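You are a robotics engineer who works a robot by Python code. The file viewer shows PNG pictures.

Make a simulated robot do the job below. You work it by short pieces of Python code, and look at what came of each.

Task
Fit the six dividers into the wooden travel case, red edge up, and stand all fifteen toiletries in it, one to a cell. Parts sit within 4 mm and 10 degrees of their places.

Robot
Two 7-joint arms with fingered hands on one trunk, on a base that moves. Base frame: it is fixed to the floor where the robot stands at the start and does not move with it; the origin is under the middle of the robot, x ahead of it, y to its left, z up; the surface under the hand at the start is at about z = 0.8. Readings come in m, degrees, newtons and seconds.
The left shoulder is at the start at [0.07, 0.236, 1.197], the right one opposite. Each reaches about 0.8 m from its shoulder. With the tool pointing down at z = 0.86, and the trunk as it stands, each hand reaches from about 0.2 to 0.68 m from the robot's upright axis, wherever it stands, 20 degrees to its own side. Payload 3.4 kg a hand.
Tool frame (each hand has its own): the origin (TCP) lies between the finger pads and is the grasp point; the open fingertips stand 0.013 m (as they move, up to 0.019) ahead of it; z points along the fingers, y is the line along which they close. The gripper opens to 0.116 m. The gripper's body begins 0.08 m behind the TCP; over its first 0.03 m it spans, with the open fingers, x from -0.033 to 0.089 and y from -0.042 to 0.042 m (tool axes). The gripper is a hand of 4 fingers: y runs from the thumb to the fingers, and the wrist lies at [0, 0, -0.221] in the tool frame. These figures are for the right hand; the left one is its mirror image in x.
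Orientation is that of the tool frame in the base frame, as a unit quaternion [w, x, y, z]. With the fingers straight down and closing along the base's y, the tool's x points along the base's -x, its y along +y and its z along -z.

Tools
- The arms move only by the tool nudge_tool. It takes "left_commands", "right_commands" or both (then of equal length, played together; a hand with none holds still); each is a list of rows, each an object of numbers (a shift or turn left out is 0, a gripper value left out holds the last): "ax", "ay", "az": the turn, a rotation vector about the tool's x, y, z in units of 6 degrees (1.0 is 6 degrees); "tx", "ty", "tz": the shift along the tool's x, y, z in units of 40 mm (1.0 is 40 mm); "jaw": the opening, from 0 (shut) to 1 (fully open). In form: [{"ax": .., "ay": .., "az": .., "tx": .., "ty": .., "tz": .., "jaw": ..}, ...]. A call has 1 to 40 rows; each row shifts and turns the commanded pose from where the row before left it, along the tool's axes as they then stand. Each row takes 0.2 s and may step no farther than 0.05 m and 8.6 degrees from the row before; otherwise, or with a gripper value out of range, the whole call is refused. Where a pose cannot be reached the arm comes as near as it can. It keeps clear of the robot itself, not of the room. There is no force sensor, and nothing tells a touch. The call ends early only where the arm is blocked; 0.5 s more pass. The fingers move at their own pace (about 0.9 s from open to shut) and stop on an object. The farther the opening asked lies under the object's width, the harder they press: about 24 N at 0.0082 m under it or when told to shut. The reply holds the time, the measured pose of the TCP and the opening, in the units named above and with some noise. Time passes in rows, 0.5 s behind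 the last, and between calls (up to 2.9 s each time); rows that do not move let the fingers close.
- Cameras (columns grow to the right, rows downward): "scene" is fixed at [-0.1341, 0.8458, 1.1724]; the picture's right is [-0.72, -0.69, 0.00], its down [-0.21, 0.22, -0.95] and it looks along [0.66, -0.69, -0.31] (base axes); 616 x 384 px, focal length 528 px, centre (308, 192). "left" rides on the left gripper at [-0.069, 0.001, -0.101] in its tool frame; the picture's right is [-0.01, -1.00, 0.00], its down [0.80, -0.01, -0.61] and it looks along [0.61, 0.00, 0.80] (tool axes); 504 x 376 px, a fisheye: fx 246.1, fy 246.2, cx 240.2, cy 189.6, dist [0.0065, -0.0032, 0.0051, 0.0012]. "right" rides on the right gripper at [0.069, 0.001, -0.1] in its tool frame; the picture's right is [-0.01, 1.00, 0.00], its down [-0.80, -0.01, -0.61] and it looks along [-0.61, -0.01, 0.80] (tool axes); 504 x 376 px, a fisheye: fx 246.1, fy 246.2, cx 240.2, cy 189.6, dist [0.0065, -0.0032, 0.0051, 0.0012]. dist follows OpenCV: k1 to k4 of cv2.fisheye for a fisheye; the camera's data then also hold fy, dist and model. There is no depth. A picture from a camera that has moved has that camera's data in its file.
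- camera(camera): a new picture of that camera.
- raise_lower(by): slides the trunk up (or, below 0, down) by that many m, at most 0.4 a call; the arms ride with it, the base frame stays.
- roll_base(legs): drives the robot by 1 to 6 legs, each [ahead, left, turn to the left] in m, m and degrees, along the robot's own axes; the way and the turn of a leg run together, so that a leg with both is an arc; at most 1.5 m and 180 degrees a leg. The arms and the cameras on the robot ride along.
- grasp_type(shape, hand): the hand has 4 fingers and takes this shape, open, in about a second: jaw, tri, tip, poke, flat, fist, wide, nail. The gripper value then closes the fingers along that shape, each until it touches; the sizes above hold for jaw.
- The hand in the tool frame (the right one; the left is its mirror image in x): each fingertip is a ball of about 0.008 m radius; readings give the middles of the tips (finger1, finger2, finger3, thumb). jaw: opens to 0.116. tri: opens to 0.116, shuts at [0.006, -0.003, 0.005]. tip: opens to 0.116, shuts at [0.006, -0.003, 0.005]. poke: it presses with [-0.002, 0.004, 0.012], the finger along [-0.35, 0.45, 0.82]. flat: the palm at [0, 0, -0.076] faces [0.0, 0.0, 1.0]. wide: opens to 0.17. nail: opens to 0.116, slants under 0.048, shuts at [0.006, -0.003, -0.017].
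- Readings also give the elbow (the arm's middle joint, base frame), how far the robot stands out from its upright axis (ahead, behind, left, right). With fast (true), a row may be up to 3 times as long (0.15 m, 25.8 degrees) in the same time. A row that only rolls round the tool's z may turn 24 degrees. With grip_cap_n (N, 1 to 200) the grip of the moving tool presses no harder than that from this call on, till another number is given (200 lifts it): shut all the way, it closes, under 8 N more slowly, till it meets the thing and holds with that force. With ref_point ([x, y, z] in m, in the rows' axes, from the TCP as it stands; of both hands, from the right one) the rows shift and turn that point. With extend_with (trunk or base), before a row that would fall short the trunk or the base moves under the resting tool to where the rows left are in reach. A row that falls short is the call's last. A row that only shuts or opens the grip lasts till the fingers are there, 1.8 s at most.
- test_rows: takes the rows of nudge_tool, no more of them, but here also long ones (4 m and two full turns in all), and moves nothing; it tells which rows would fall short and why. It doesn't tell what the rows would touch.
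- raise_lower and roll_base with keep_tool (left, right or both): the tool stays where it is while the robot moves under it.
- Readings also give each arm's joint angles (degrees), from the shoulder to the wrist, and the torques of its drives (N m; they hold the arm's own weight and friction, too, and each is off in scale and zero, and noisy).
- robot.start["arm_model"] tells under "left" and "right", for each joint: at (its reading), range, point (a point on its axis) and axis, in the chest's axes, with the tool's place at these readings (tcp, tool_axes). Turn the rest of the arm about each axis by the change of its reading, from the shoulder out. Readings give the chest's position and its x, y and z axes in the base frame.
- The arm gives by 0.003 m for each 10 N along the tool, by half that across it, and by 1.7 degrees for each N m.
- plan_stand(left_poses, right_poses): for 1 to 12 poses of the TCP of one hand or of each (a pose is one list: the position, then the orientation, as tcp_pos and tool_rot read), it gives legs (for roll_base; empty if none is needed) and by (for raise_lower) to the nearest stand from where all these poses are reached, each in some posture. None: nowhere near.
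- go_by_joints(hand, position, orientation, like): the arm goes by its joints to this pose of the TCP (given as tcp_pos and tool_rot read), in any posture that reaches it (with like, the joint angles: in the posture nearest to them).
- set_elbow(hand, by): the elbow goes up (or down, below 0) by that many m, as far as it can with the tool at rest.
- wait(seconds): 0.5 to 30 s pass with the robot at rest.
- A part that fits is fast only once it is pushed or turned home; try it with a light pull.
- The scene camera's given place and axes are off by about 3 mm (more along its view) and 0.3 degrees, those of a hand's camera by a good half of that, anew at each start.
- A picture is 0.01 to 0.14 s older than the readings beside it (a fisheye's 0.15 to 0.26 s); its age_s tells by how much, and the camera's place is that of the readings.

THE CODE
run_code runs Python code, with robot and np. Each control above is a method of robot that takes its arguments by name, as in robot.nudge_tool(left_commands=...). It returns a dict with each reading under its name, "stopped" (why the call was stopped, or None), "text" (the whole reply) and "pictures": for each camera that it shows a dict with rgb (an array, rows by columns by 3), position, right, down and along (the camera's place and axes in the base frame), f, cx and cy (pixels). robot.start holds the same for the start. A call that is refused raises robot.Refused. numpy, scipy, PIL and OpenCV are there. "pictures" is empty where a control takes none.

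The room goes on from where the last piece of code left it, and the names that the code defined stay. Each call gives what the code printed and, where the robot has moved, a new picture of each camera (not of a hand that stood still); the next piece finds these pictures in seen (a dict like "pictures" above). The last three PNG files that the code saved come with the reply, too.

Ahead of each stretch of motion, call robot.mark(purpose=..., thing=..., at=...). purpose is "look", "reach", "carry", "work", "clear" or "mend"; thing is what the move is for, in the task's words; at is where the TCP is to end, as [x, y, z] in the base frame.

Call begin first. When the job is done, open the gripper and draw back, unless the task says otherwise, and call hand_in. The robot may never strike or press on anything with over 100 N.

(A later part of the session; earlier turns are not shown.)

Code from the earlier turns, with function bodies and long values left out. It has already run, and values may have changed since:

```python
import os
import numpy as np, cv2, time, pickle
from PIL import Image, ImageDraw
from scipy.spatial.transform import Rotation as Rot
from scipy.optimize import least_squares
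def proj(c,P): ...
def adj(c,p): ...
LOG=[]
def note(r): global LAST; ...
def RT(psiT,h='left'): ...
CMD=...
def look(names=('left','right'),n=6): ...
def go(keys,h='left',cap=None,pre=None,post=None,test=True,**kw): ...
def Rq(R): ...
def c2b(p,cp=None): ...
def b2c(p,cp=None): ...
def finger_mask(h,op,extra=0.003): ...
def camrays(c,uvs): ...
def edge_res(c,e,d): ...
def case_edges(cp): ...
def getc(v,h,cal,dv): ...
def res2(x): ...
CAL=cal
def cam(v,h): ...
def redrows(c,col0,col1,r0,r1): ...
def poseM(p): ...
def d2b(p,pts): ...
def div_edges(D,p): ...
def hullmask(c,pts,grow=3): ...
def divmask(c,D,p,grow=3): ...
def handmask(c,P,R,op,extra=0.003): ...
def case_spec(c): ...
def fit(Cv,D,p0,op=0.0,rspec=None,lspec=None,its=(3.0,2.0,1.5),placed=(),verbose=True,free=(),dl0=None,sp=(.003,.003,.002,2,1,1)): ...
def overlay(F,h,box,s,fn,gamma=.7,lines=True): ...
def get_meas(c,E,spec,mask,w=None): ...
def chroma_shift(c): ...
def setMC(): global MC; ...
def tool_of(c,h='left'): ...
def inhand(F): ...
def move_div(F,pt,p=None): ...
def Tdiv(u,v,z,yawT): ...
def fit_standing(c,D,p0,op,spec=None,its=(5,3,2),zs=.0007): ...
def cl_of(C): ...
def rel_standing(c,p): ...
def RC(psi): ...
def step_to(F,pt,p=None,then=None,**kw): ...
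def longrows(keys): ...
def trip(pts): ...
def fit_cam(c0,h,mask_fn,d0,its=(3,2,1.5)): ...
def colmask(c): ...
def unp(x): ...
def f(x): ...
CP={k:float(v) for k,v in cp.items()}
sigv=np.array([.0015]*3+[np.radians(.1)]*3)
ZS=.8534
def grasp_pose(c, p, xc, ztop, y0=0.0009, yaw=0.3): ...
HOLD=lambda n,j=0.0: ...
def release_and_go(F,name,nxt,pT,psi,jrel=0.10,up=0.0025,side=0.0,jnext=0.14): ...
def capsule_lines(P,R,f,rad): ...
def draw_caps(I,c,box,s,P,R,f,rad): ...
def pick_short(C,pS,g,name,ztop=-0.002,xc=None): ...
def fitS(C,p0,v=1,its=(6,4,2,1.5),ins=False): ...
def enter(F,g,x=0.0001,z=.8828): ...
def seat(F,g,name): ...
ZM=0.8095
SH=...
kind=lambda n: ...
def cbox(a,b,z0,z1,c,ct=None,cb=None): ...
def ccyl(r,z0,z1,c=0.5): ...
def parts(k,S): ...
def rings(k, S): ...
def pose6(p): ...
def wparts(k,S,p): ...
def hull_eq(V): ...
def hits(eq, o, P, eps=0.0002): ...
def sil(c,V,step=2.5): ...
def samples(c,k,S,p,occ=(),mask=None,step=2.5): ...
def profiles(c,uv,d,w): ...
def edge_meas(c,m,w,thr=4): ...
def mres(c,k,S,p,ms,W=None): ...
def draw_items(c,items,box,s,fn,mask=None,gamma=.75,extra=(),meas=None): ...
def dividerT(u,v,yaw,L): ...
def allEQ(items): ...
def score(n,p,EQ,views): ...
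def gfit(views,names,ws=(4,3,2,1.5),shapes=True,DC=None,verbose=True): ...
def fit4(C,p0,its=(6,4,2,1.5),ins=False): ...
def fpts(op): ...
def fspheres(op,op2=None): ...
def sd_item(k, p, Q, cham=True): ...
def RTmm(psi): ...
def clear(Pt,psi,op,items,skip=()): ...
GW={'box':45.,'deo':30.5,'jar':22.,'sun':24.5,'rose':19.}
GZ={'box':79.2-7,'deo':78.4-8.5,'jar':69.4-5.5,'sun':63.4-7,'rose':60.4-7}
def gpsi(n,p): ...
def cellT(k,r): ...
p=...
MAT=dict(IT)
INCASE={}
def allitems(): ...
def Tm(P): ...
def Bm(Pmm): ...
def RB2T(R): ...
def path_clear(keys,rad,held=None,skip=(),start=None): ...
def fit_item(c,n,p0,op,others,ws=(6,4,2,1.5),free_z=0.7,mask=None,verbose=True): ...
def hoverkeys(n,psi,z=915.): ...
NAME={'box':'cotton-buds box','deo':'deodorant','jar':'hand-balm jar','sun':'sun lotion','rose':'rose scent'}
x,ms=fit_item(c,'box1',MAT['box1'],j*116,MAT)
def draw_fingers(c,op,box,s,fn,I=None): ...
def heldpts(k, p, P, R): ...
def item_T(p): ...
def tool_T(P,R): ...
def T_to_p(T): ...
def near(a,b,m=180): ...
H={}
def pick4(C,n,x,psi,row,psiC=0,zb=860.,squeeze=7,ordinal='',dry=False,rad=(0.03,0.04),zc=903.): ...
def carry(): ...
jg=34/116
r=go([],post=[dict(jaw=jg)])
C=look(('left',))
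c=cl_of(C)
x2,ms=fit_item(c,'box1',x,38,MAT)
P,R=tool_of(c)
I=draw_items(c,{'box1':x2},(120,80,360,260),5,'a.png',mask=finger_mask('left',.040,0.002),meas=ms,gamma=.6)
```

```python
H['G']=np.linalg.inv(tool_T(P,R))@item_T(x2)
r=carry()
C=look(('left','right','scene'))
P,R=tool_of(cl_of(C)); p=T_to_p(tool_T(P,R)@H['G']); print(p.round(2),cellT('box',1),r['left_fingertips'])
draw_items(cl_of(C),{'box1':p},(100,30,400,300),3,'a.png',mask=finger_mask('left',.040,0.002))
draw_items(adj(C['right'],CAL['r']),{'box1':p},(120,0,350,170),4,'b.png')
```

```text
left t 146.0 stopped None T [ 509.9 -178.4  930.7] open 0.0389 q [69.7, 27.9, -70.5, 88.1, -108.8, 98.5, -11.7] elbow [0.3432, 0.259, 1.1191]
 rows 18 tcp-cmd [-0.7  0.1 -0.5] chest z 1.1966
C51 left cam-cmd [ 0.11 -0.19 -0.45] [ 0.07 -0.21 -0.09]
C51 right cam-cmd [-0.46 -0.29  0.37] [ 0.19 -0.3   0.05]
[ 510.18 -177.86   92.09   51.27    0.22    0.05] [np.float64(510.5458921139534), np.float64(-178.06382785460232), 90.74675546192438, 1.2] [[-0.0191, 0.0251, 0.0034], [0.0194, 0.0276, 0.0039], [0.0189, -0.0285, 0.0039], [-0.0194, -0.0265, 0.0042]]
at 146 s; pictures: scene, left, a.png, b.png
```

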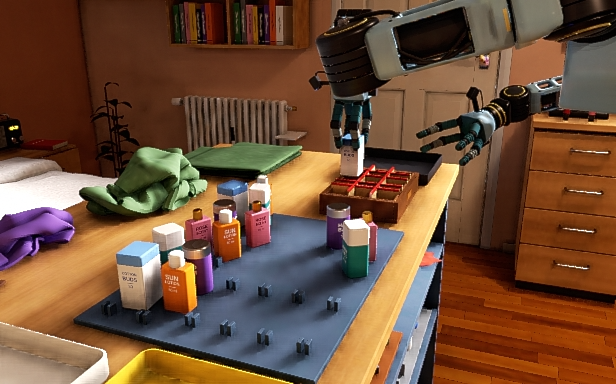

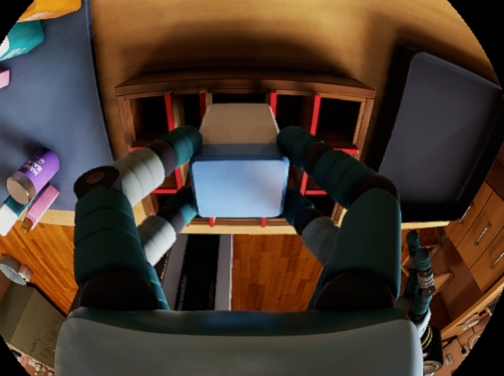

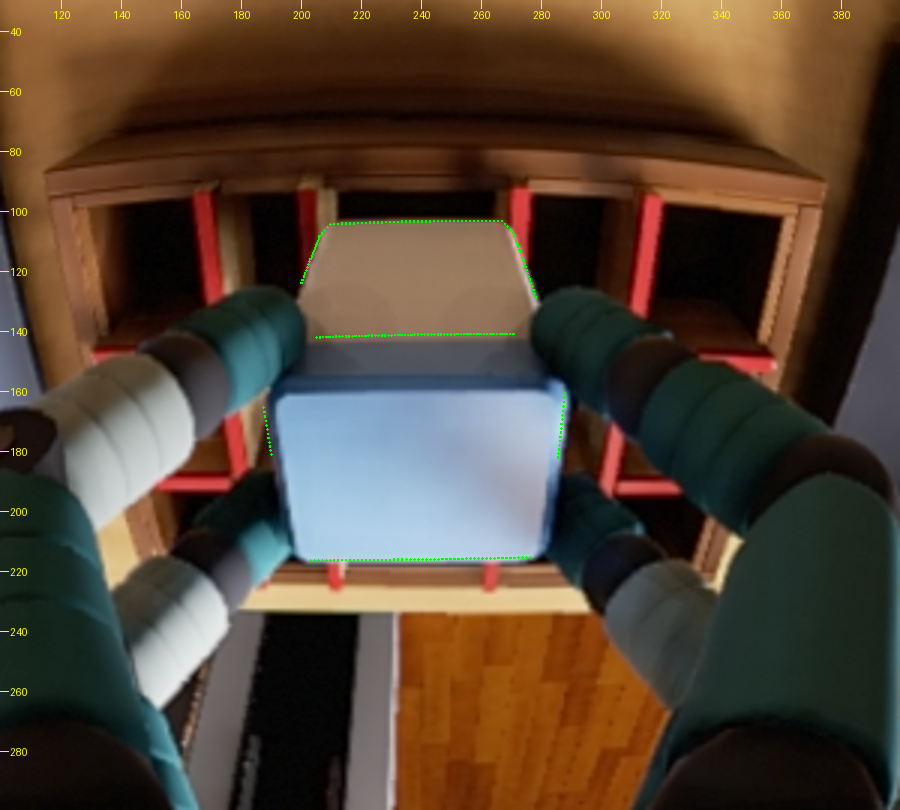

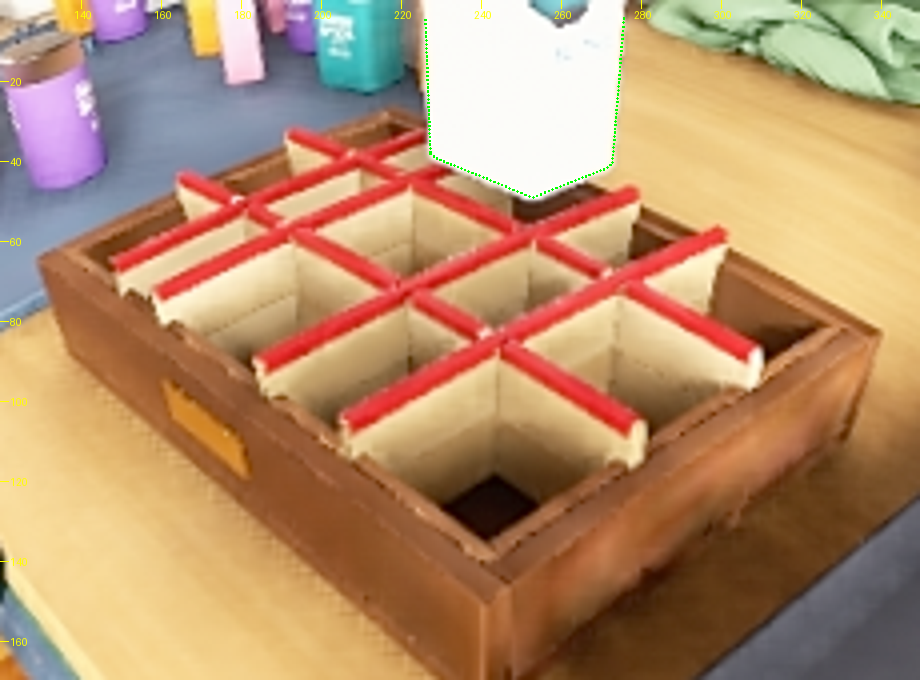

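```python
def strips():
    out=[]
    for g in ('g1','g2','g3','g4'): out.append((c2b(np.array([(x,CP[g]+y,z) for x in(-.0691,.0691) for y in(-.0021,.0021) for z in(ZS,ZS-.0034)])),0,CP[g]))
    for s_ in (1,-1): out.append((c2b(np.array([(s_*CP['h']+x,y,z) for y in(-.1,.1) for x in(-.0021,.0021) for z in(ZS,ZS-.0034)])),1,s_*CP['h']))
    return out
def strip_edges(c):
    q=b2c(c['position']); E={}; hr=.0034; t=.0021
    def seg(ax,pos,a,b,nm):
        for sg in (1,-1):
            z=ZS-hr if sg*(q[1-ax]-pos)>t else ZS
            f=lambda s_,o:c2b(np.array((s_,pos+o,z) if ax==0 else (pos+o,s_,z)))
            E[nm+('p' if sg>0 else 'm')]=np.array([f(a,sg*t),f(b,sg*t)])
    h=CP['h']; m=.006
    for g in ('g1','g2','g3','g4'):
        for i,(a,b) in enumerate([(-.066,-h-m),(-h+m,h-m),(h+m,.066)]): seg(0,CP[g],a,b,g+str(i))
    ys=[.104,CP['g1'],CP['g2'],CP['g3'],CP['g4'],-.104]
    for s_ in (1,-1):
        for i in range(5): seg(1,s_*h,ys[i]-m,ys[i+1]+m,'L%d%d'%(s_+1,i))
    return E
def itemmask(c,items,grow=2):
    m=np.zeros(c['rgb'].shape[:2],np.uint8)
    for n,p in items.items():
        for V in wparts(kind(n),SH[kind(n)],p):
            i,j,t=sil(c,V,3); uv=proj(c,V[i]+(V[j]-V[i])*t[:,None]); cv2.fillPoly(m,[np.round(uv).astype(np.int32)],1)
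    return cv2.dilate(m,np.ones((2*grow+1,2*grow+1),np.uint8))
def above(items):  # only what sticks out above the dividers can hide their tops
    return items
def fmask(c,P,R,op,extra=2.,op2=None):
    m=np.zeros(c['rgb'].shape[:2],np.uint8); Q,Rr=fspheres(op,op2); Q=Q@R.T/1e3+P; uv=proj(c,Q); d=np.linalg.norm(Q-c['position'],axis=1)
    for a,b,e in zip(uv,Rr,d): cv2.circle(m,(int(round(a[0])),int(round(a[1]))),int(np.arcsin(min((b+extra)/1e3/e,1))*c['f']*1.06)+1,1,-1)
    return m
BORD=np.zeros((376,504),np.uint8); yy,xx=np.mgrid[:376,:504]; BORD[np.hypot(xx-240.2,yy-189.6)>268]=1; BORD[303:]=1
def occl_edges(c,E,items):
    EQ=[e for L in allEQ(items).values() for e in L]
    def vis(n,uv):
        a,b=E[n]; ts=np.linspace(0,1,60); P=a+(b-a)*ts[:,None]; q=proj(c,P); P=P[np.linalg.norm(q[None]-uv[:,None],axis=2).argmin(1)]; ok=np.ones(len(uv),bool)
        for e in EQ: ok&=~hits(e,c['position'],P+(c['position']-P)*.02,-0.0015)
        return ok
    return vis
DIVEQ=[hull_eq(np.r_[V,V-[0,0,.04]]) for V,_,_ in strips()]+[hull_eq(c2b(np.array([(x,y,z) for x in xs for y in ys for z in(.803,CP['zt'])]))) for xs,ys in [((.0657,.0772),(-.1085,.1085)),((-.0657,-.0772),(-.1085,.1085)),((-.0772,.0772),(.0968,.1085)),((-.0772,.0772),(-.0968,-.1085))]]
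DLAST={'l':np.zeros(6),'r':np.zeros(6)}
def fit_held(C,ws=(4,2.5,1.5),sg=(2,2,2,1.5,2,2),verbose=True,op=None,use=('l','r')):
    n=H['n']; k=kind(n); op=op or H['op']; c0={'l':cl_of(C),'r':adj(C['right'],CAL['r'])}; EC=case_edges(CP); G0=H['G']
    def Gx(g):
        T=np.eye(4); T[:3,:3]=Rot.from_rotvec(np.radians(g[3:])).as_matrix(); T[:3,3]=g[:3]/1e3; o=np.eye(4); o[2,3]=H.get('gz',GZ[k])/1e3
        return G0@o@T@np.linalg.inv(o)
    def state(x):
        cs={'l':adj(c0['l'],x[:6]/1e3),'r':adj(c0['r'],x[6:12]/1e3)}; P,R=tool_of(cs['l']); return cs,P,R,T_to_p(tool_T(P,R)@Gx(x[12:]))
    x=np.zeros(18)
    for w in ws:
        cs,P,R,p=state(x); ME=[]; MI={}
        for h in use:
            c=cs[h]; m=fmask(c,P,R,op)|BORD
            if h=='r': m=m|finger_mask('right',.116)
            E={**EC,**strip_edges(c)}; vis=occl_edges(c,E,{**INCASE,n:p})
            spec=[s_ for s_ in case_spec(c) if s_[0][0]!='t']+[(q,dict(chan=(1,-1.3,.3),pol=-8,thr=8,step=2.5),1) for q in E if q not in EC]
            for nm,uv,wt in get_meas(c,E,spec,m,w):
                ok=vis(nm,uv)
                if nm in EC:
                    a,b=E[nm]; Pq=a+(b-a)*np.linspace(0,1,100)[:,None]; Pq=Pq[np.linalg.norm(proj(c,Pq)[None]-uv[:,None],axis=2).argmin(1)]
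                    for e in DIVEQ[:6]: ok&=~hits(e,c['position'],Pq+(c['position']-Pq)*.005,-0.001)
                if ok.sum(): ME.append((h,E[nm],uv[ok],wt,camrays(c,uv[ok]),nm))
            occ=[e for L in allEQ(INCASE).values() for e in L]+DIVEQ
            MI[h]=[q for q in (edge_meas(c,q,w) for q in samples(c,k,SH[k],p,occ,m,step=2.5)) if len(q['t'])]
        WT={h:np.concatenate([np.clip(q['g']/15,.3,1) for q in MI[h]]) if MI[h] else np.zeros(0) for h in use}
        def f(x):
            cs,P,R,p=state(x)
            return np.concatenate([edge_res(cs[h],e,d)/.5*wt/np.sqrt(max(1,len(d)/6)) for h,e,uv,wt,d,nm in ME]+[mres(cs[h],k,SH[k],p,MI[h])*WT[h]/.7 for h in use]+[x[:12]/np.tile(sigv*1e3*1.4,2),x[12:]/np.array(sg)])
        s_=least_squares(f,x,loss='soft_l1',max_nfev=12); x=s_.x
    cs,P,R,p=state(x); ce=cellT(k,H['row']); p[2]=near(p[2],ce[2])
    F=dict(cl=cs['l'],cr=cs['r'],p=p,P=P,R=R,ME=ME,MI=MI,G=Gx(x[12:]),x=x)
    if verbose:
        print('dl',x[:6].round(1),'dr',x[6:12].round(1),'slip',x[12:].round(1),'n',{h:(sum(len(m[2]) for m in ME if m[0]==h),len(WT[h])) for h in use},'med',np.median(np.abs(s_.fun)).round(2))
        print(n,'foot-cell u %.1f v %.1f, foot z %.1f, yaw %.1f, tilt %.1f %.1f'%(p[0]-ce[0],p[1]-ce[1],p[3]+ZM*1e3,p[2]-ce[2],p[4],p[5]),'torq',LOG[-1]['left_joint torques'][:4],'open',LOG[-1]['left_opening'])
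    return F
def show_held(F,boxl=(100,30,400,300),boxr=(120,0,350,170)):
    Is=[]
    for h,box,s_ in (('l',boxl,3),('r',boxr,4)):
        c=F['c'+h]; I=draw_items(c,{**INCASE,H['n']:F['p']},box,s_,'t.png',mask=fmask(c,F['P'],F['R'],H['op'],0),extra=DIVEQ,meas=F['MI'].get(h)); D=ImageDraw.Draw(I)
        for m in F['ME']:
            if m[0]==h:
                for uv in m[2]:
                    X,Y=(uv-box[:2]+.5)*s_-.5; D.ellipse([X-1.3,Y-1.3,X+1.3,Y+1.3],fill=(0,128,255))
        Is.append(I)
    W=Image.new('RGB',(sum(I.width for I in Is),max(I.height for I in Is))); W.paste(Is[0],(0,0)); W.paste(Is[1],(Is[0].width,0)); W.save('held.png'); os.remove('t.png')
import os
H['op']=39
F=fit_held(C); show_held(F)
```

```text
dl [ 0.6 -0.1  1.4  0.3  3.4 -3.1] dr [ 0.7 -0.2  0.6 -1.9 -0.7 -0.2] slip [-0.6  1.  -0.5 -1.3 -0.7 -0.7] n {'l': (209, 121), 'r': (447, 49)} med 0.21
box1 foot-cell u -0.7 v -0.6, foot z 859.1, yaw 0.9, tilt 0.9 -1.2 torq [18.31, -0.14, 3.98, 1.87] open 0.0389
at 146 s; pictures: held.png
```

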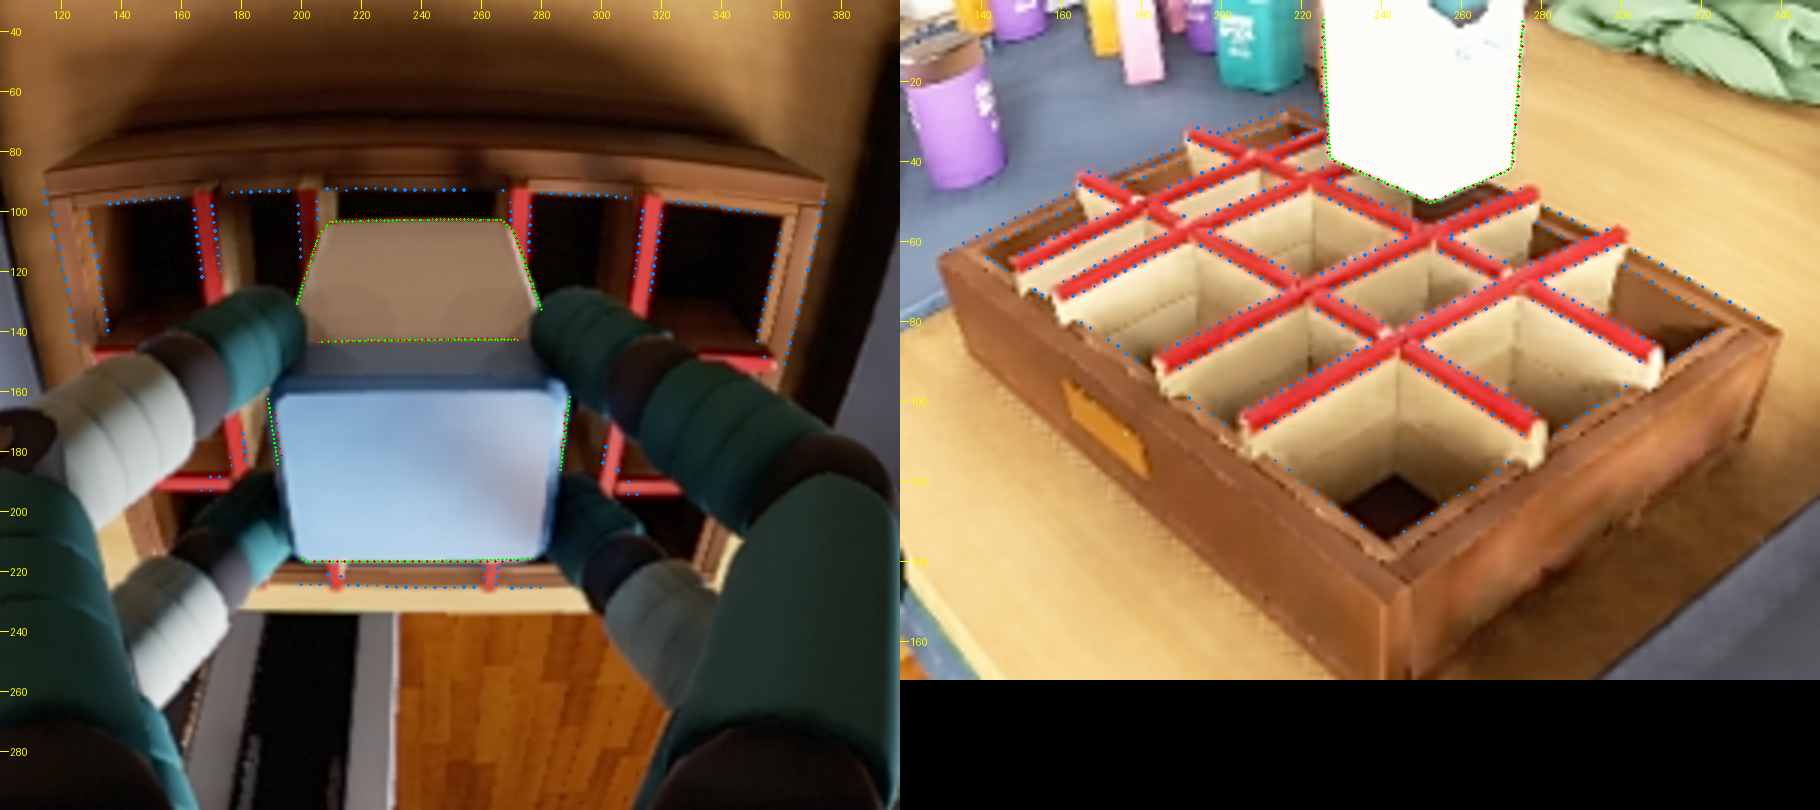

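```python
def tool_for(F,pt):
    T=item_T(pt)@np.linalg.inv(item_T(F['p']))@tool_T(F['P'],F['R']); return T[:3,3],T[:3,:3]
def lower(F,z1,zmid=855.5,gain=0.8,tg=0.7,post=2,off=(0,0),v=0.012,thing=None):
    p=F['p']; ce=cellT(kind(H['n']),H['row']); jg=H['jg']
    yaw=p[2] if kind(H['n'])=='jar' else p[2]+(ce[2]-p[2])*gain
    q=np.array([p[0]+(ce[0]+off[0]-p[0])*gain,p[1]+(ce[1]+off[1]-p[1])*gain,yaw,zmid-ZM*1e3,p[4]*(1-tg),p[5]*(1-tg)])
    CMD['left']=[F['P'],F['R'],jg]; Pm,Rm=tool_for(F,q); q[3]=z1-ZM*1e3; Pe,Re=tool_for(F,q)
    if zmid is None or zmid<=z1: return go([(Pe,Re,jg)],v=v,v0=0.005,v1=0.003,post=HOLD(post,jg))
    return go([(Pm,Rm,jg),(Pe,Re,jg)],v=v,v0=0.003,v1=0.004,rad=0.002,post=HOLD(post,jg))
r=lower(F,838)
H['G']=F['G']; C=look(('left','right')); F=fit_held(C); show_held(F)
```

```text
left t 148.1 stopped None T [ 510.8 -177.5  909. ] open 0.0383 q [67.5, 28.4, -71.2, 87.0, -109.5, 95.5, -13.5] elbow [0.3395, 0.2598, 1.1082]
 rows 7 tcp-cmd [-0.7  0.9  0.5] chest z 1.1966
C52 left cam-cmd [-0.65  1.34  1.56] [-0.12 -0.06 -0.01]
C52 right cam-cmd [-0.37 -0.32  0.27] [ 0.2  -0.3   0.05]
dl [ 1.7 -1.6  2.1 -1.5  0.8 -2.6] dr [ 0.2  0.1  0.1 -1.1  2.  -0.5] slip [-0.  -0.2  0.2  0.6  0.2  0.1] n {'l': (224, 109), 'r': (443, 30)} med 0.23
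box1 foot-cell u -1.6 v -0.9, foot z 837.3, yaw 0.4, tilt 0.0 0.3 torq [18.63, -0.7, 4.02, 2.11] open 0.0383
at 148 s; pictures: scene, left, held.png
```

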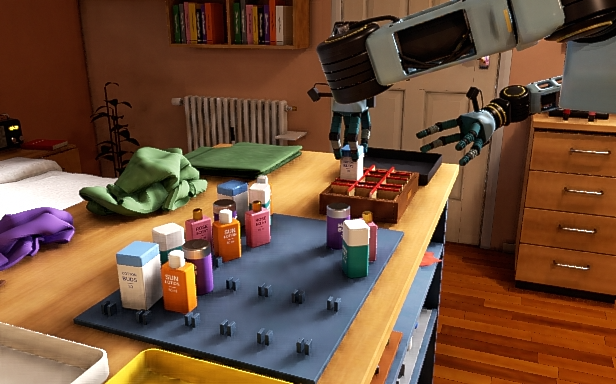

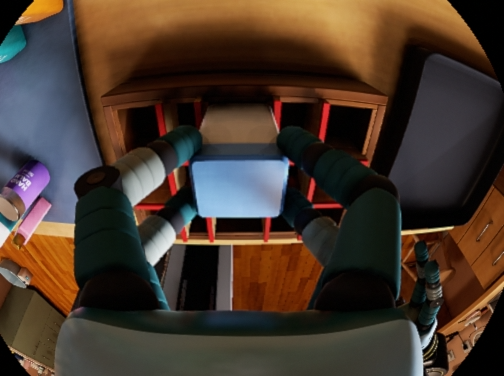

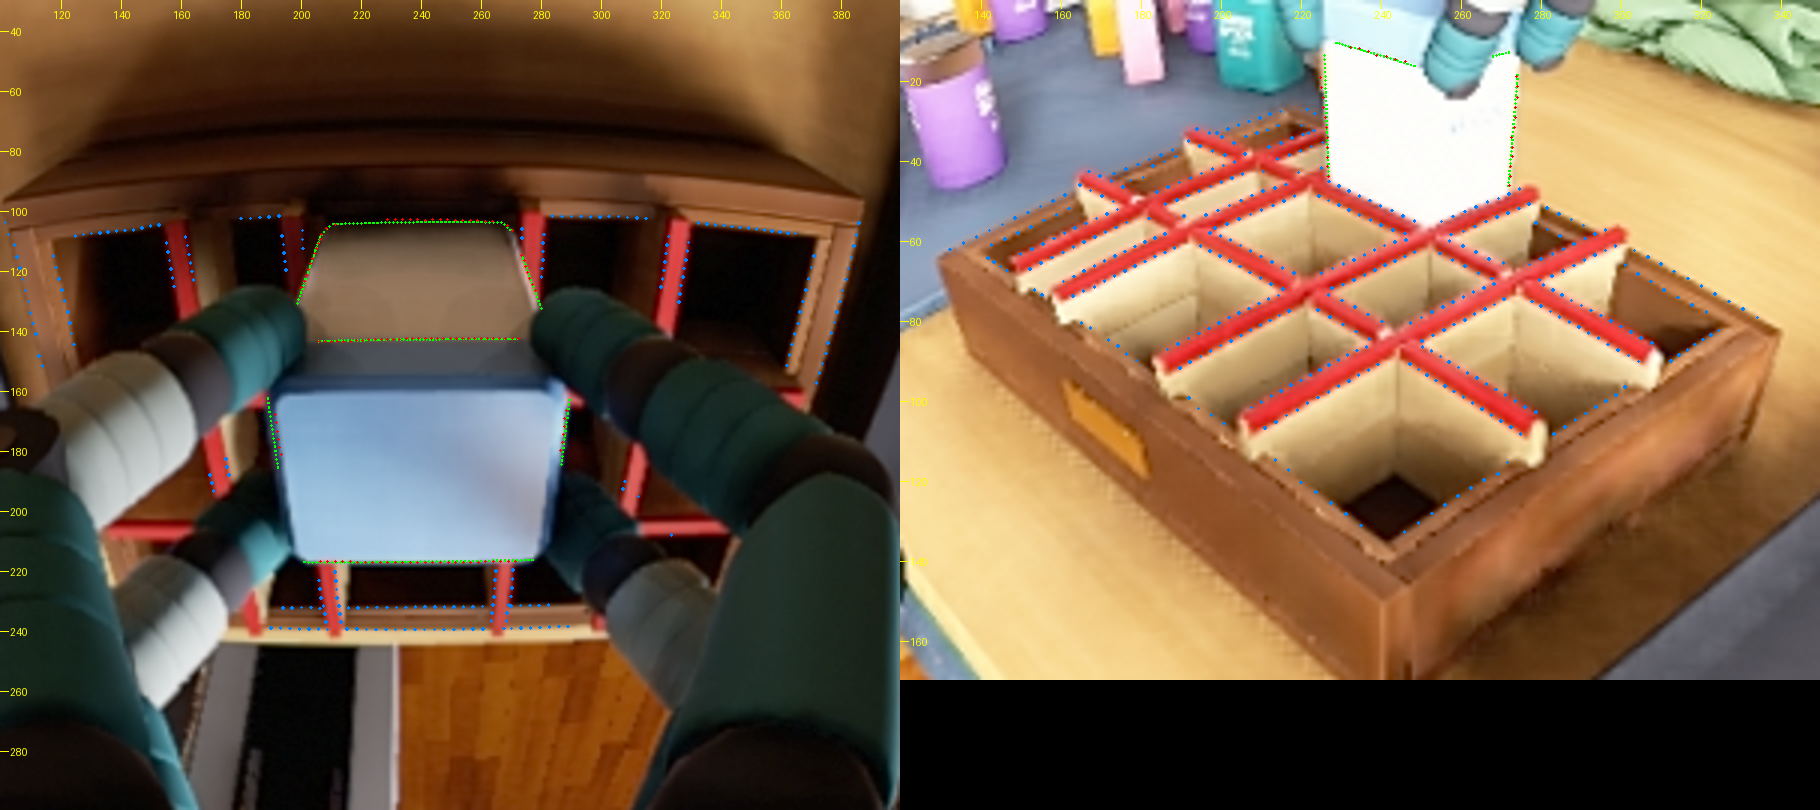

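```python
r=lower(F,811.0,zmid=830,post=1)
H['G']=F['G']; C=look(('left','right')); F=fit_held(C); show_held(F)
```

```text
left t 150.0 stopped None T [ 512.9 -177.   883.6] open 0.0383 q [65.7, 28.0, -72.7, 85.1, -111.1, 92.5, -15.1] elbow [0.3362, 0.2609, 1.0983]
 rows 6 tcp-cmd [1.3 1.1 2.4] chest z 1.1966
C53 left cam-cmd [1.97 1.08 2.81] [-0.03  0.14 -0.43]
C53 right cam-cmd [-0.47 -0.28  0.27] [ 0.2  -0.3   0.05]
dl [ 1.  -0.7  1.7  0.2  2.3 -3.9] dr [ 0.9 -0.2  0.7 -1.4 -1.3 -1.1] slip [-0.4  0.9 -1.3  3.5  0.8  0.1] n {'l': (265, 76), 'r': (438, 17)} med 0.23
box1 foot-cell u -4.0 v -1.7, foot z 810.9, yaw 0.0, tilt -0.8 3.7 torq [18.5, -0.08, 4.0, 2.2] open 0.0383
at 150 s; pictures: scene, left, held.png
```

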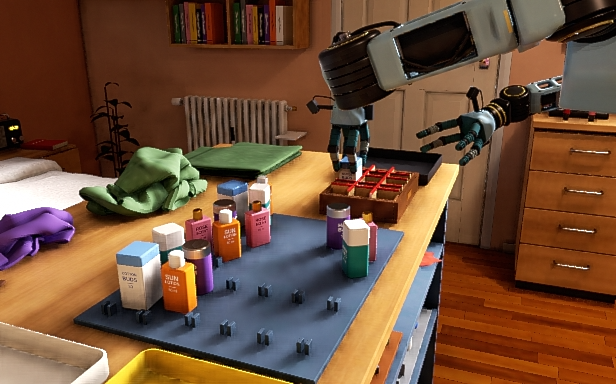

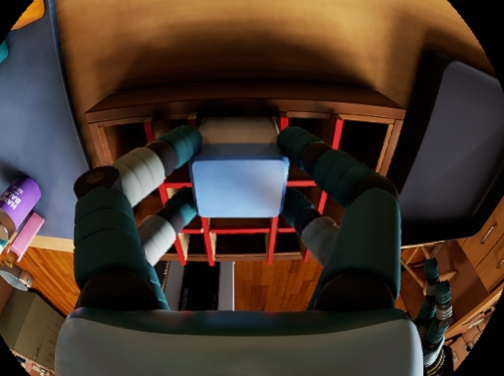

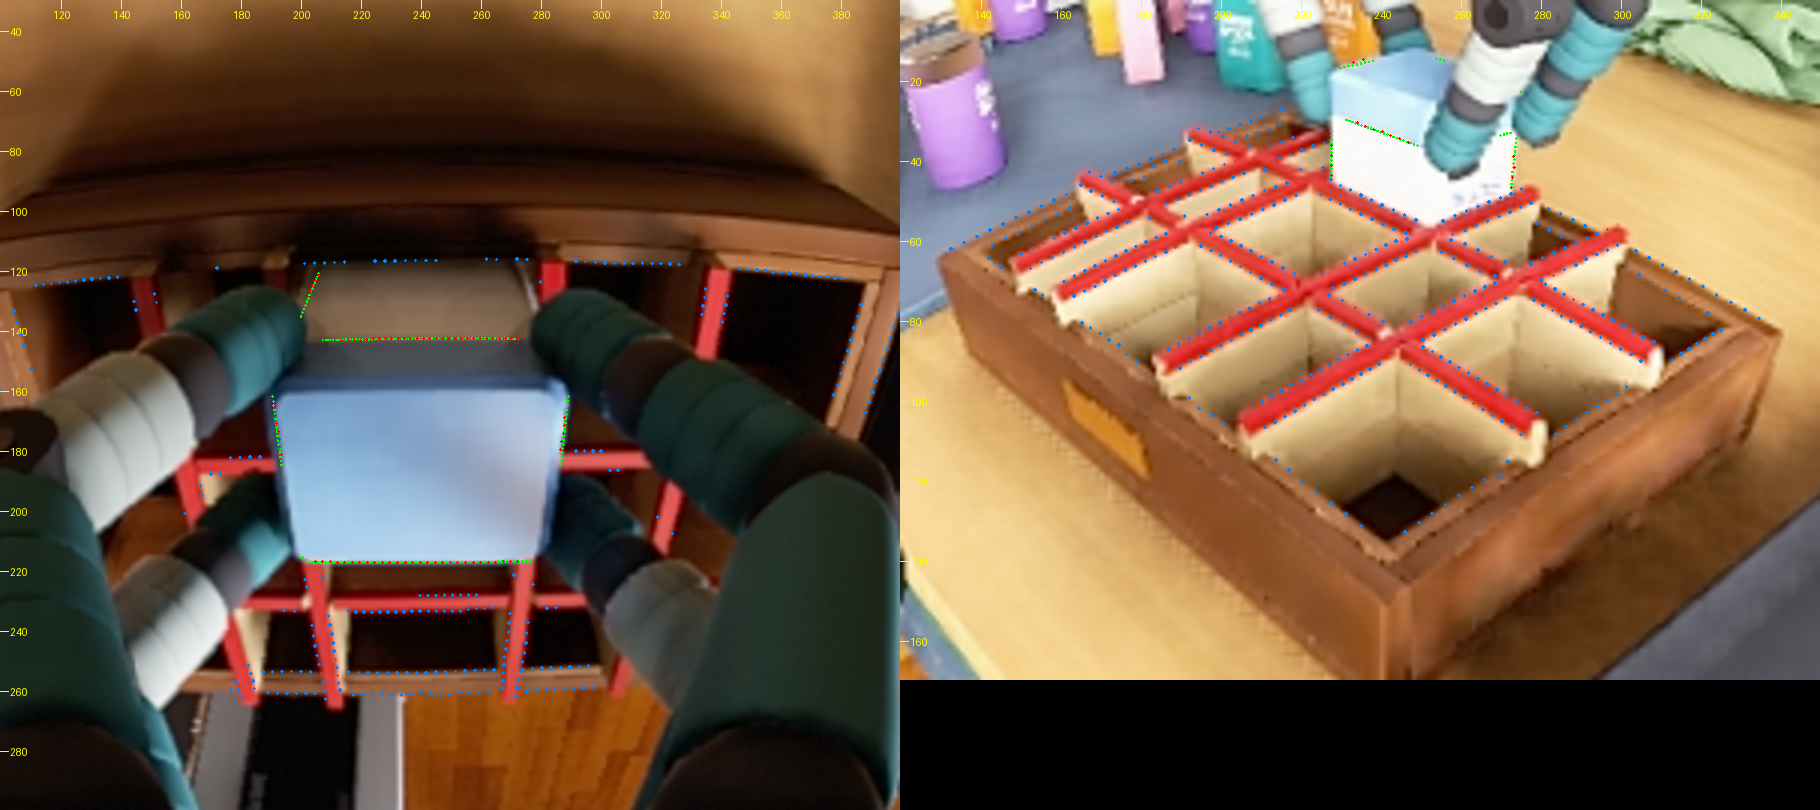

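```python
def release(F,jrel,down=0.0012):
    n=H['n']; k=kind(n); P,R=F['P'],F['R']; CMD['left']=[P,R,H['jg']]; P1=P-[0,0,down]
    robot.mark(purpose='clear',thing=H['ordinal']+' '+NAME[k],at=(P+[0,0,0.045]).tolist())
    go([(P1,R,H['jg'])],N=1,post=[dict(jaw=jrel)]); INCASE[n]=cellT(k,H['row']); return P1,R
def release_next(F,nxt,psi,ordinal,down=0.0012,jrel=None,zt=932.,dry=False):
    k=kind(H['n']); jrel=jrel or (GW[k]+10)/116; Ph,Rh,j=hoverkeys(nxt,psi); P,R=F['P'],F['R']
    keys=[(np.r_[P[:2],zt/1e3],R,jrel),(np.r_[Ph[:2],zt/1e3],Rh,j),(Ph,Rh,j)]; rad=[0.022,0.017]
    INCASE[H['n']]=cellT(k,H['row']); print('path',path_clear(keys,rad,start=(P,R,jrel),skip=[H['n']]),path_clear(keys,rad,start=(P,R,jrel)))
    if dry: return
    release(F,jrel,down)
    robot.mark(purpose='reach',thing=ordinal+' '+NAME[kind(nxt)],at=(Ph-[0,0,0.035]).tolist())
    return go(keys,rad=rad,post=HOLD(2,j))
def look_item(n,right=True):
    C=look(('left','right')); c=cl_of(C); j=CMD['left'][2]; P,R=tool_of(c)
    x,ms=fit_item(c,n,MAT[n],j*116,MAT,mask=fmask(c,P,R,j*116)|BORD)
    A=draw_items(c,{**MAT,n:x},(0,0,504,310),2,'t.png',mask=fmask(c,P,R,j*116,0)|BORD,meas=ms)
    B=draw_items(adj(C['right'],CAL['r']),INCASE,(120,0,350,170),4,'t.png',extra=DIVEQ); os.remove('t.png')
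    W=Image.new('RGB',(A.width+B.width,max(A.height,B.height))); W.paste(A,(0,0)); W.paste(B,(A.width,0)); W.save('item.png')
    return C,x
GW['box']=45
r=release_next(F,'box3',6,'second')
C,x=look_item('box3')
```

```text
path (np.float64(18.2), 'box3', array([636., 338., 915.])) (np.float64(4.3), 'box1', array([ 513., -178.,  882.]))
left t 151.3 stopped None T [ 512.4 -177.4  882.8] open 0.0556 q [65.6, 27.9, -72.8, 84.9, -111.2, 92.4, -15.1] elbow [0.3387, 0.2573, 1.0988]
 rows 2 tcp-cmd [-0.8  0.9  1.8] chest z 1.1966
left t 156.5 stopped None T [635.6 338.3 917.8] open 0.0565 q [59.4, 75.4, -59.5, 55.8, -96.7, 86.2, -83.8] elbow [0.1862, 0.4137, 1.1616]
 rows 21 tcp-cmd [-0.1  0.6  2.8] chest z 1.1965
C54 left cam-cmd [-0.64  1.31  1.4 ] [ 0.09 -0.07 -0.32]
C54 right cam-cmd [ 0.89  1.35 -0.15] [ 0.22 -0.25  0.1 ]
box3 fit [637.1 337.7  96.   -1. ] was [635.7 337.7  96. ] n 140 med 0.24
at 156 s; pictures: scene, left, item.png
```

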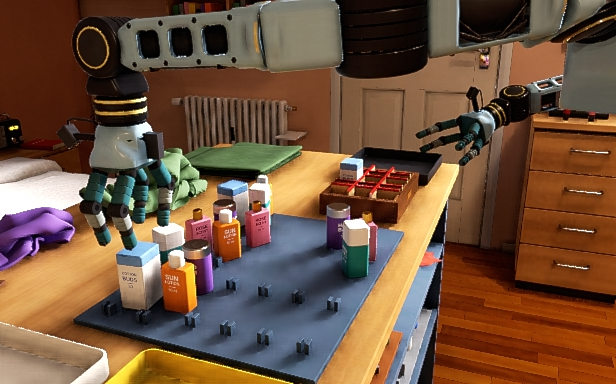

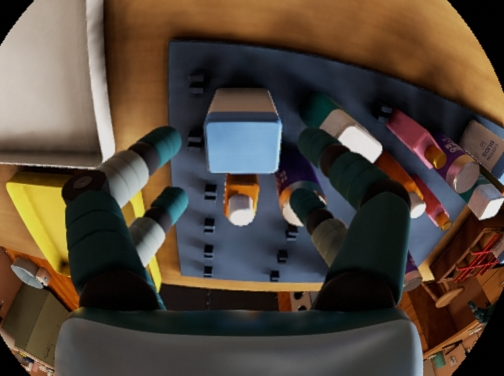

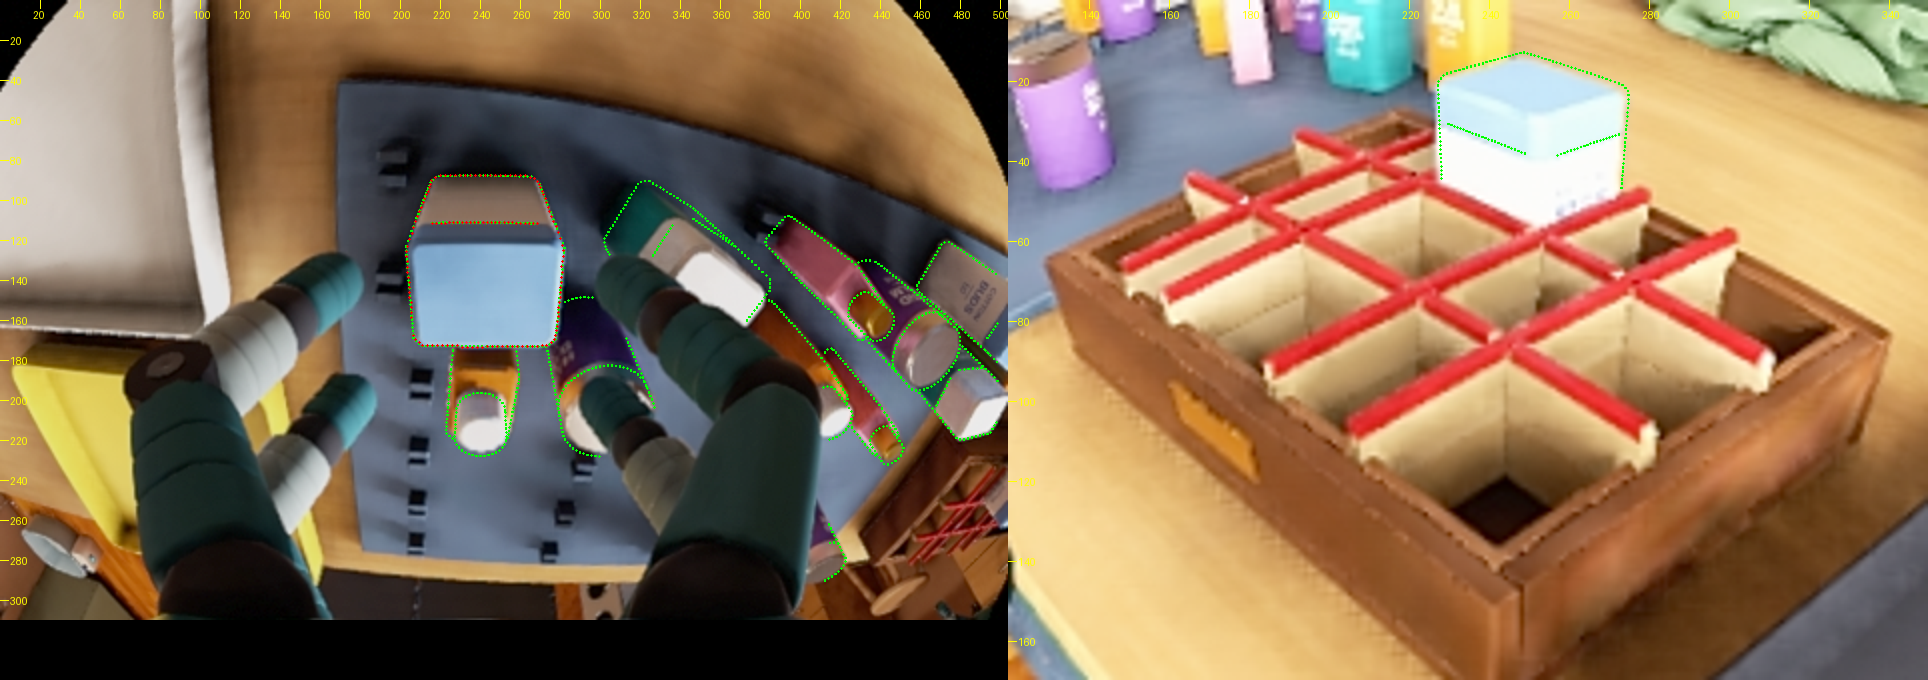

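```python
JG={'box':34.5,'deo':19.,'jar':12.}
def pick4(C,n,x,psi,row,psiC=0,zb=860.,ordinal='',dry=False,rad=(0.02,0.025),zc=905.,xc=-0.7,bias=(0,0),minc=2.5):
    k=kind(n); Pa,Ra=tool_of(cl_of(C)); j=CMD['left'][2]; dz=np.clip(x[3],-1,1)
    psi=psi if k=='jar' else near(gpsi(n,x),psi); Rg=RT(psi); Pg=Bm((x[0],x[1],ZM*1e3+dz+GZ[k]+5))-Rg@np.array([xc,0.5,0])/1e3
    jg=JG[k]/116; G=np.linalg.inv(tool_T(Pg,Rg))@item_T(x)
    ce=cellT(k,row); Rt=RC(psiC); Pt=Bm((ce[0]+bias[0],ce[1]+bias[1],zb+GZ[k]+5))-Rt@np.array([0,0.6,0])/1e3; zt=(zc+GZ[k]+5)/1e3
    k1=[(Pg+[0,0,0.023],Rg,j),(Pg,Rg,j)]; k2=[(np.r_[Pg[:2],zt],Rg,jg),(np.r_[Pt[:2],zt],Rt,jg),(Pt,Rt,jg)]; MAT[n]=list(x[:3])
    a,b,c_=path_clear(k1,0.008,skip=[n],start=(Pa,Ra,j)),path_clear(k1,0.008,skip=[q for q in allitems() if q!=n],start=(Pa,Ra,j)),path_clear(k2,list(rad),held=(heldpts(k,x,Pg,Rg),GW[k]),skip=[n],start=(Pg,Rg,jg))
    print('descent',a,'own',b,'carry',c_)
    if dry or min(a[0],b[0],c_[0])<minc: print('not moved'); return
    CMD['left']=[Pa,Ra,j]
    r=go(k1,v=0.014,v0=0.008,v1=0.004,rad=0.008,post=[dict(jaw=j),dict(jaw=jg)])
    H.clear(); H.update(n=n,G=G,row=row,jg=jg,op=r['left_opening']*1e3,psiC=psiC,ordinal=ordinal,Pg=Pg,Rg=Rg,k2=k2,rad=list(rad),Pt=Pt); print('opening',H['op'],r['left_fingertips'])
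    assert 2<H['op']-JG[k]<12
    return carry()
def look_held(**kw):
    C=look(('left','right')); F=fit_held(C,**kw); show_held(F); return F
pick4(C,'box3',x,6,0,ordinal='second',dry=True,bias=(-1.5,0))
```

```text
descent (np.float64(5.9), 'deo3', array([636., 337., 880.])) own (np.float64(5.0), 'box3', array([636., 337., 891.])) carry (np.float64(8.4), 'box1', array([ 464., -179.,  957.]))
not moved
at 156 s; pictures: none, as the robot has not moved
```

```python
r=pick4(C,'box3',x,6,0,ordinal='second',bias=(-1.0,0))
F=look_held()
```

```text
descent (np.float64(5.9), 'deo3', array([636., 337., 880.])) own (np.float64(5.0), 'box3', array([636., 337., 891.])) carry (np.float64(7.9), 'box1', array([ 464., -179.,  957.]))
left t 159.3 stopped None T [637.5 334.3 880.9] open 0.0399 q [56.1, 72.7, -60.4, 52.6, -95.9, 81.6, -84.1] elbow [0.1945, 0.4105, 1.1497]
 rows 7 tcp-cmd [ 1.  -2.8  1.2] chest z 1.1965
opening 39.9 [[-0.0196, 0.0255, 0.004], [0.0195, 0.027, 0.0044], [0.0191, -0.0278, 0.0035], [-0.0192, -0.0258, 0.0043]]
left t 165.5 stopped None T [ 467.8 -180.9  933. ] open 0.0392 q [71.2, 30.1, -74.9, 97.3, -105.8, 97.1, -3.0] elbow [0.3402, 0.2689, 1.1258]
 rows 23 tcp-cmd [ 3.3 -1.7  1.8] chest z 1.1972
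C55 left cam-cmd [ 5.45 -1.8   2.68] [-0.06 -0.18  0.24]
C55 right cam-cmd [-0.09 -0.44  0.5 ] [ 0.13 -0.29  0.08]
dl [ 0.3 -0.3  3.2  0.1  0.3 -1. ] dr [ 0.2  0.   0.9 -0.6 -0.3  0.8] slip [-0.8  1.5 -1.1  0.8 -0.1 -1.2] n {'l': (435, 93), 'r': (377, 56)} med 0.22
box3 foot-cell u 1.3 v -3.1, foot z 858.9, yaw -0.9, tilt 0.1 0.6 torq [17.71, -0.3, 4.17, 1.58] open 0.0392
at 166 s; pictures: scene, left, held.png
```

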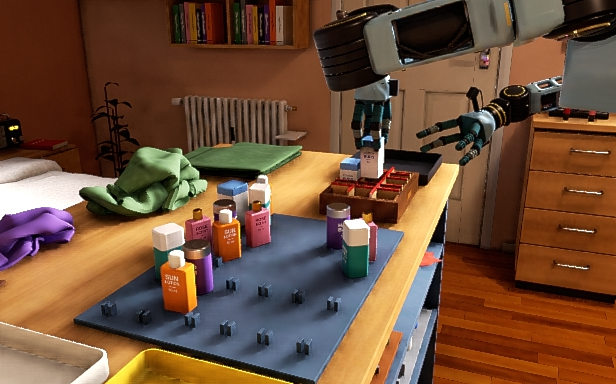

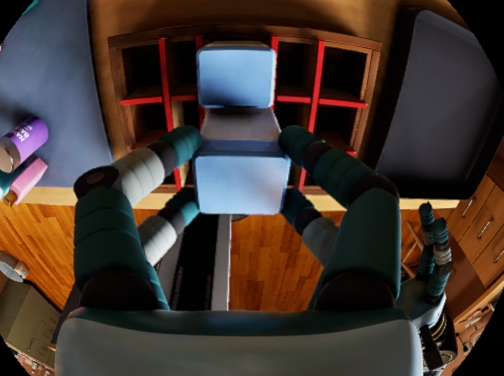

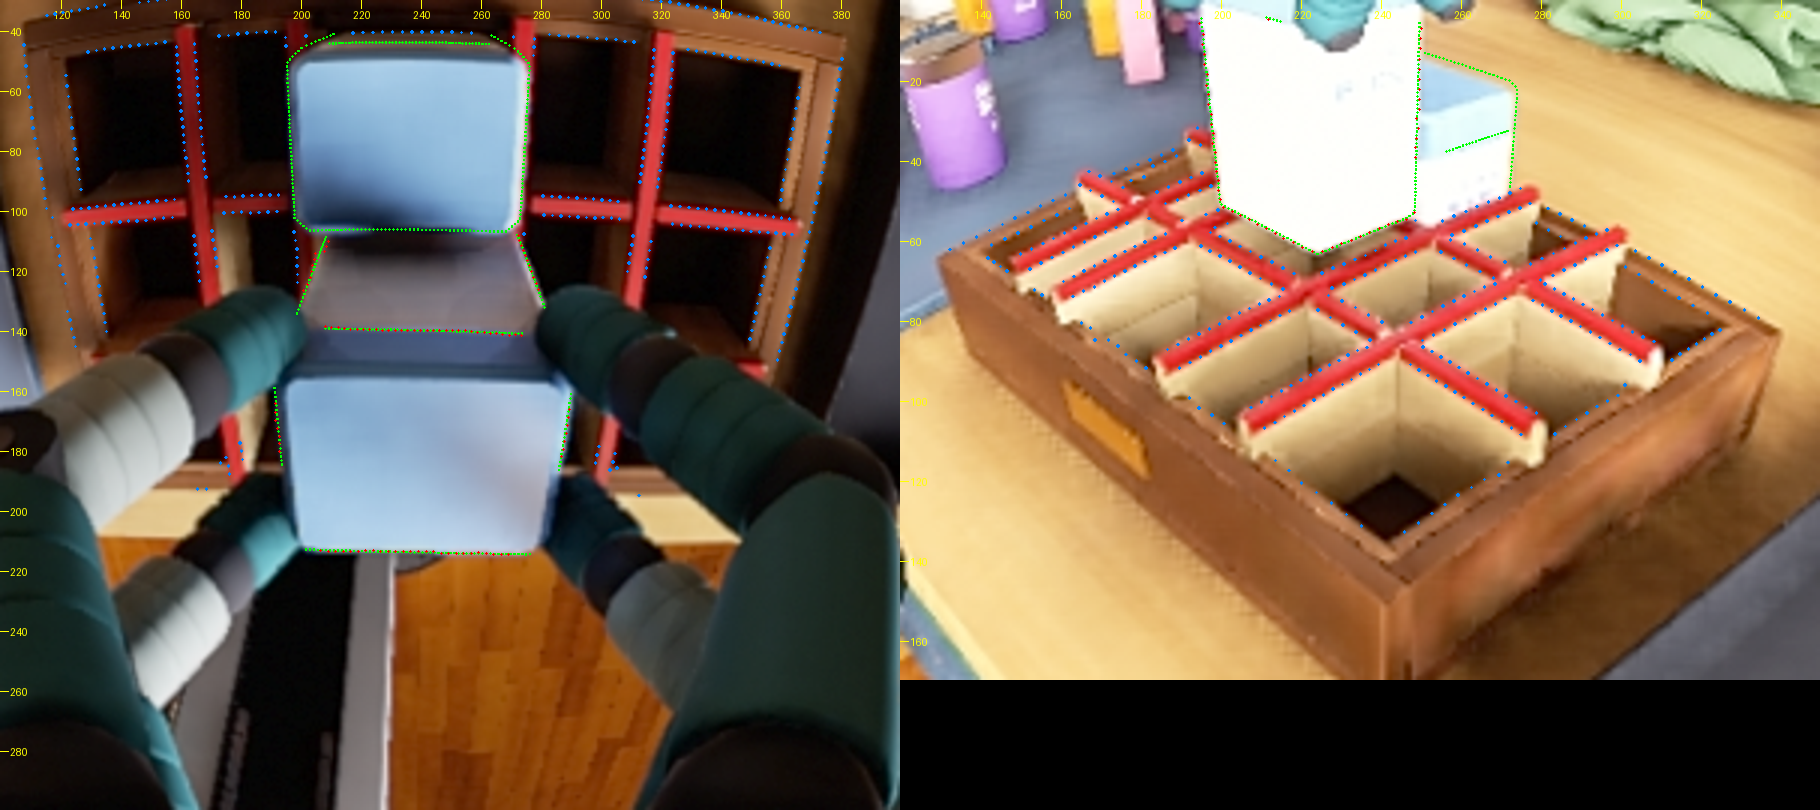

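```python
TIGHT=(.6,.6,1.5,.25,.25,.4)
def inhand_shift(Ca,Cb,box=(185,145,295,225)):
    a=cv2.cvtColor(Ca['left']['rgb'],cv2.COLOR_RGB2GRAY).astype(np.float32)[box[1]:box[3],box[0]:box[2]]; b=cv2.cvtColor(Cb['left']['rgb'],cv2.COLOR_RGB2GRAY).astype(np.float32)[box[1]:box[3],box[0]:box[2]]
    return np.round(cv2.phaseCorrelate(a,b)[0],2)
def put_down(F,z1=838.,zf=810.3,**kw):
    r=lower(F,z1,**kw); H['G']=F['G']; F1=look_held(sg=TIGHT); tq=r['left_joint torques']
    if abs(F1['p'][3]+ZM*1e3-z1)>3 or abs(F1['x'][14])>1.6: print('CHECK entry'); return F1,False
    r=lower(F1,zf,zmid=z1-8,post=1,tg=0.3,gain=0.6); F2=look_held(sg=TIGHT)
    return F2,abs(F2['p'][3]+ZM*1e3-zf)<2.5
F,ok=put_down(F); print(ok)
```

```text
left t 167.6 stopped None T [ 465.2 -177.2  910.8] open 0.04 q [69.2, 30.6, -76.2, 97.4, -107.6, 94.9, -2.6] elbow [0.337, 0.2715, 1.1144]
 rows 7 tcp-cmd [-1.4  1.8  0.5] chest z 1.1972
C56 left cam-cmd [-0.97  0.17  0.78] [ 0.11  0.46 -0.26]
C56 right cam-cmd [-0.09 -0.44  0.6 ] [ 0.13 -0.29  0.08]
dl [ 0.2 -1.   1.   1.2  0.8 -0.3] dr [ 0.3  0.1  0.9 -0.8 -0.6  0.6] slip [-0.1  0.   0.1 -0.6  0.1 -0.5] n {'l': (431, 75), 'r': (370, 37)} med 0.24
box3 foot-cell u -0.2 v -0.8, foot z 837.4, yaw -0.9, tilt 0.1 -0.0 torq [17.54, -0.16, 4.17, 1.77] open 0.04
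left t 169.5 stopped None T [ 465.6 -179.7  882.9] open 0.0395 q [66.8, 30.5, -77.9, 96.1, -110.1, 91.4, -2.9] elbow [0.3335, 0.2707, 1.1072]
 rows 6 tcp-cmd [-0.5 -1.2  0.4] chest z 1.1972
C57 left cam-cmd [0.48 0.7  1.46] [-0.4  -0.05 -0.06]
C57 right cam-cmd [-0.1  -0.44  0.6 ] [ 0.12 -0.29  0.08]
dl [ 1.2 -1.8  1.6 -3.9  1.7 -0.5] dr [ 0.1  0.3  0.7 -0.4 -0.1  0.3] slip [-0.7  0.8 -0.7  0.2 -0.  -0.1] n {'l': (509, 41), 'r': (359, 18)} med 0.25
box3 foot-cell u -1.4 v -2.2, foot z 808.9, yaw 0.0, tilt -0.4 0.9 torq [17.18, -0.03, 4.15, 1.99] open 0.0395
True
at 170 s; pictures: scene, left, held.png
```

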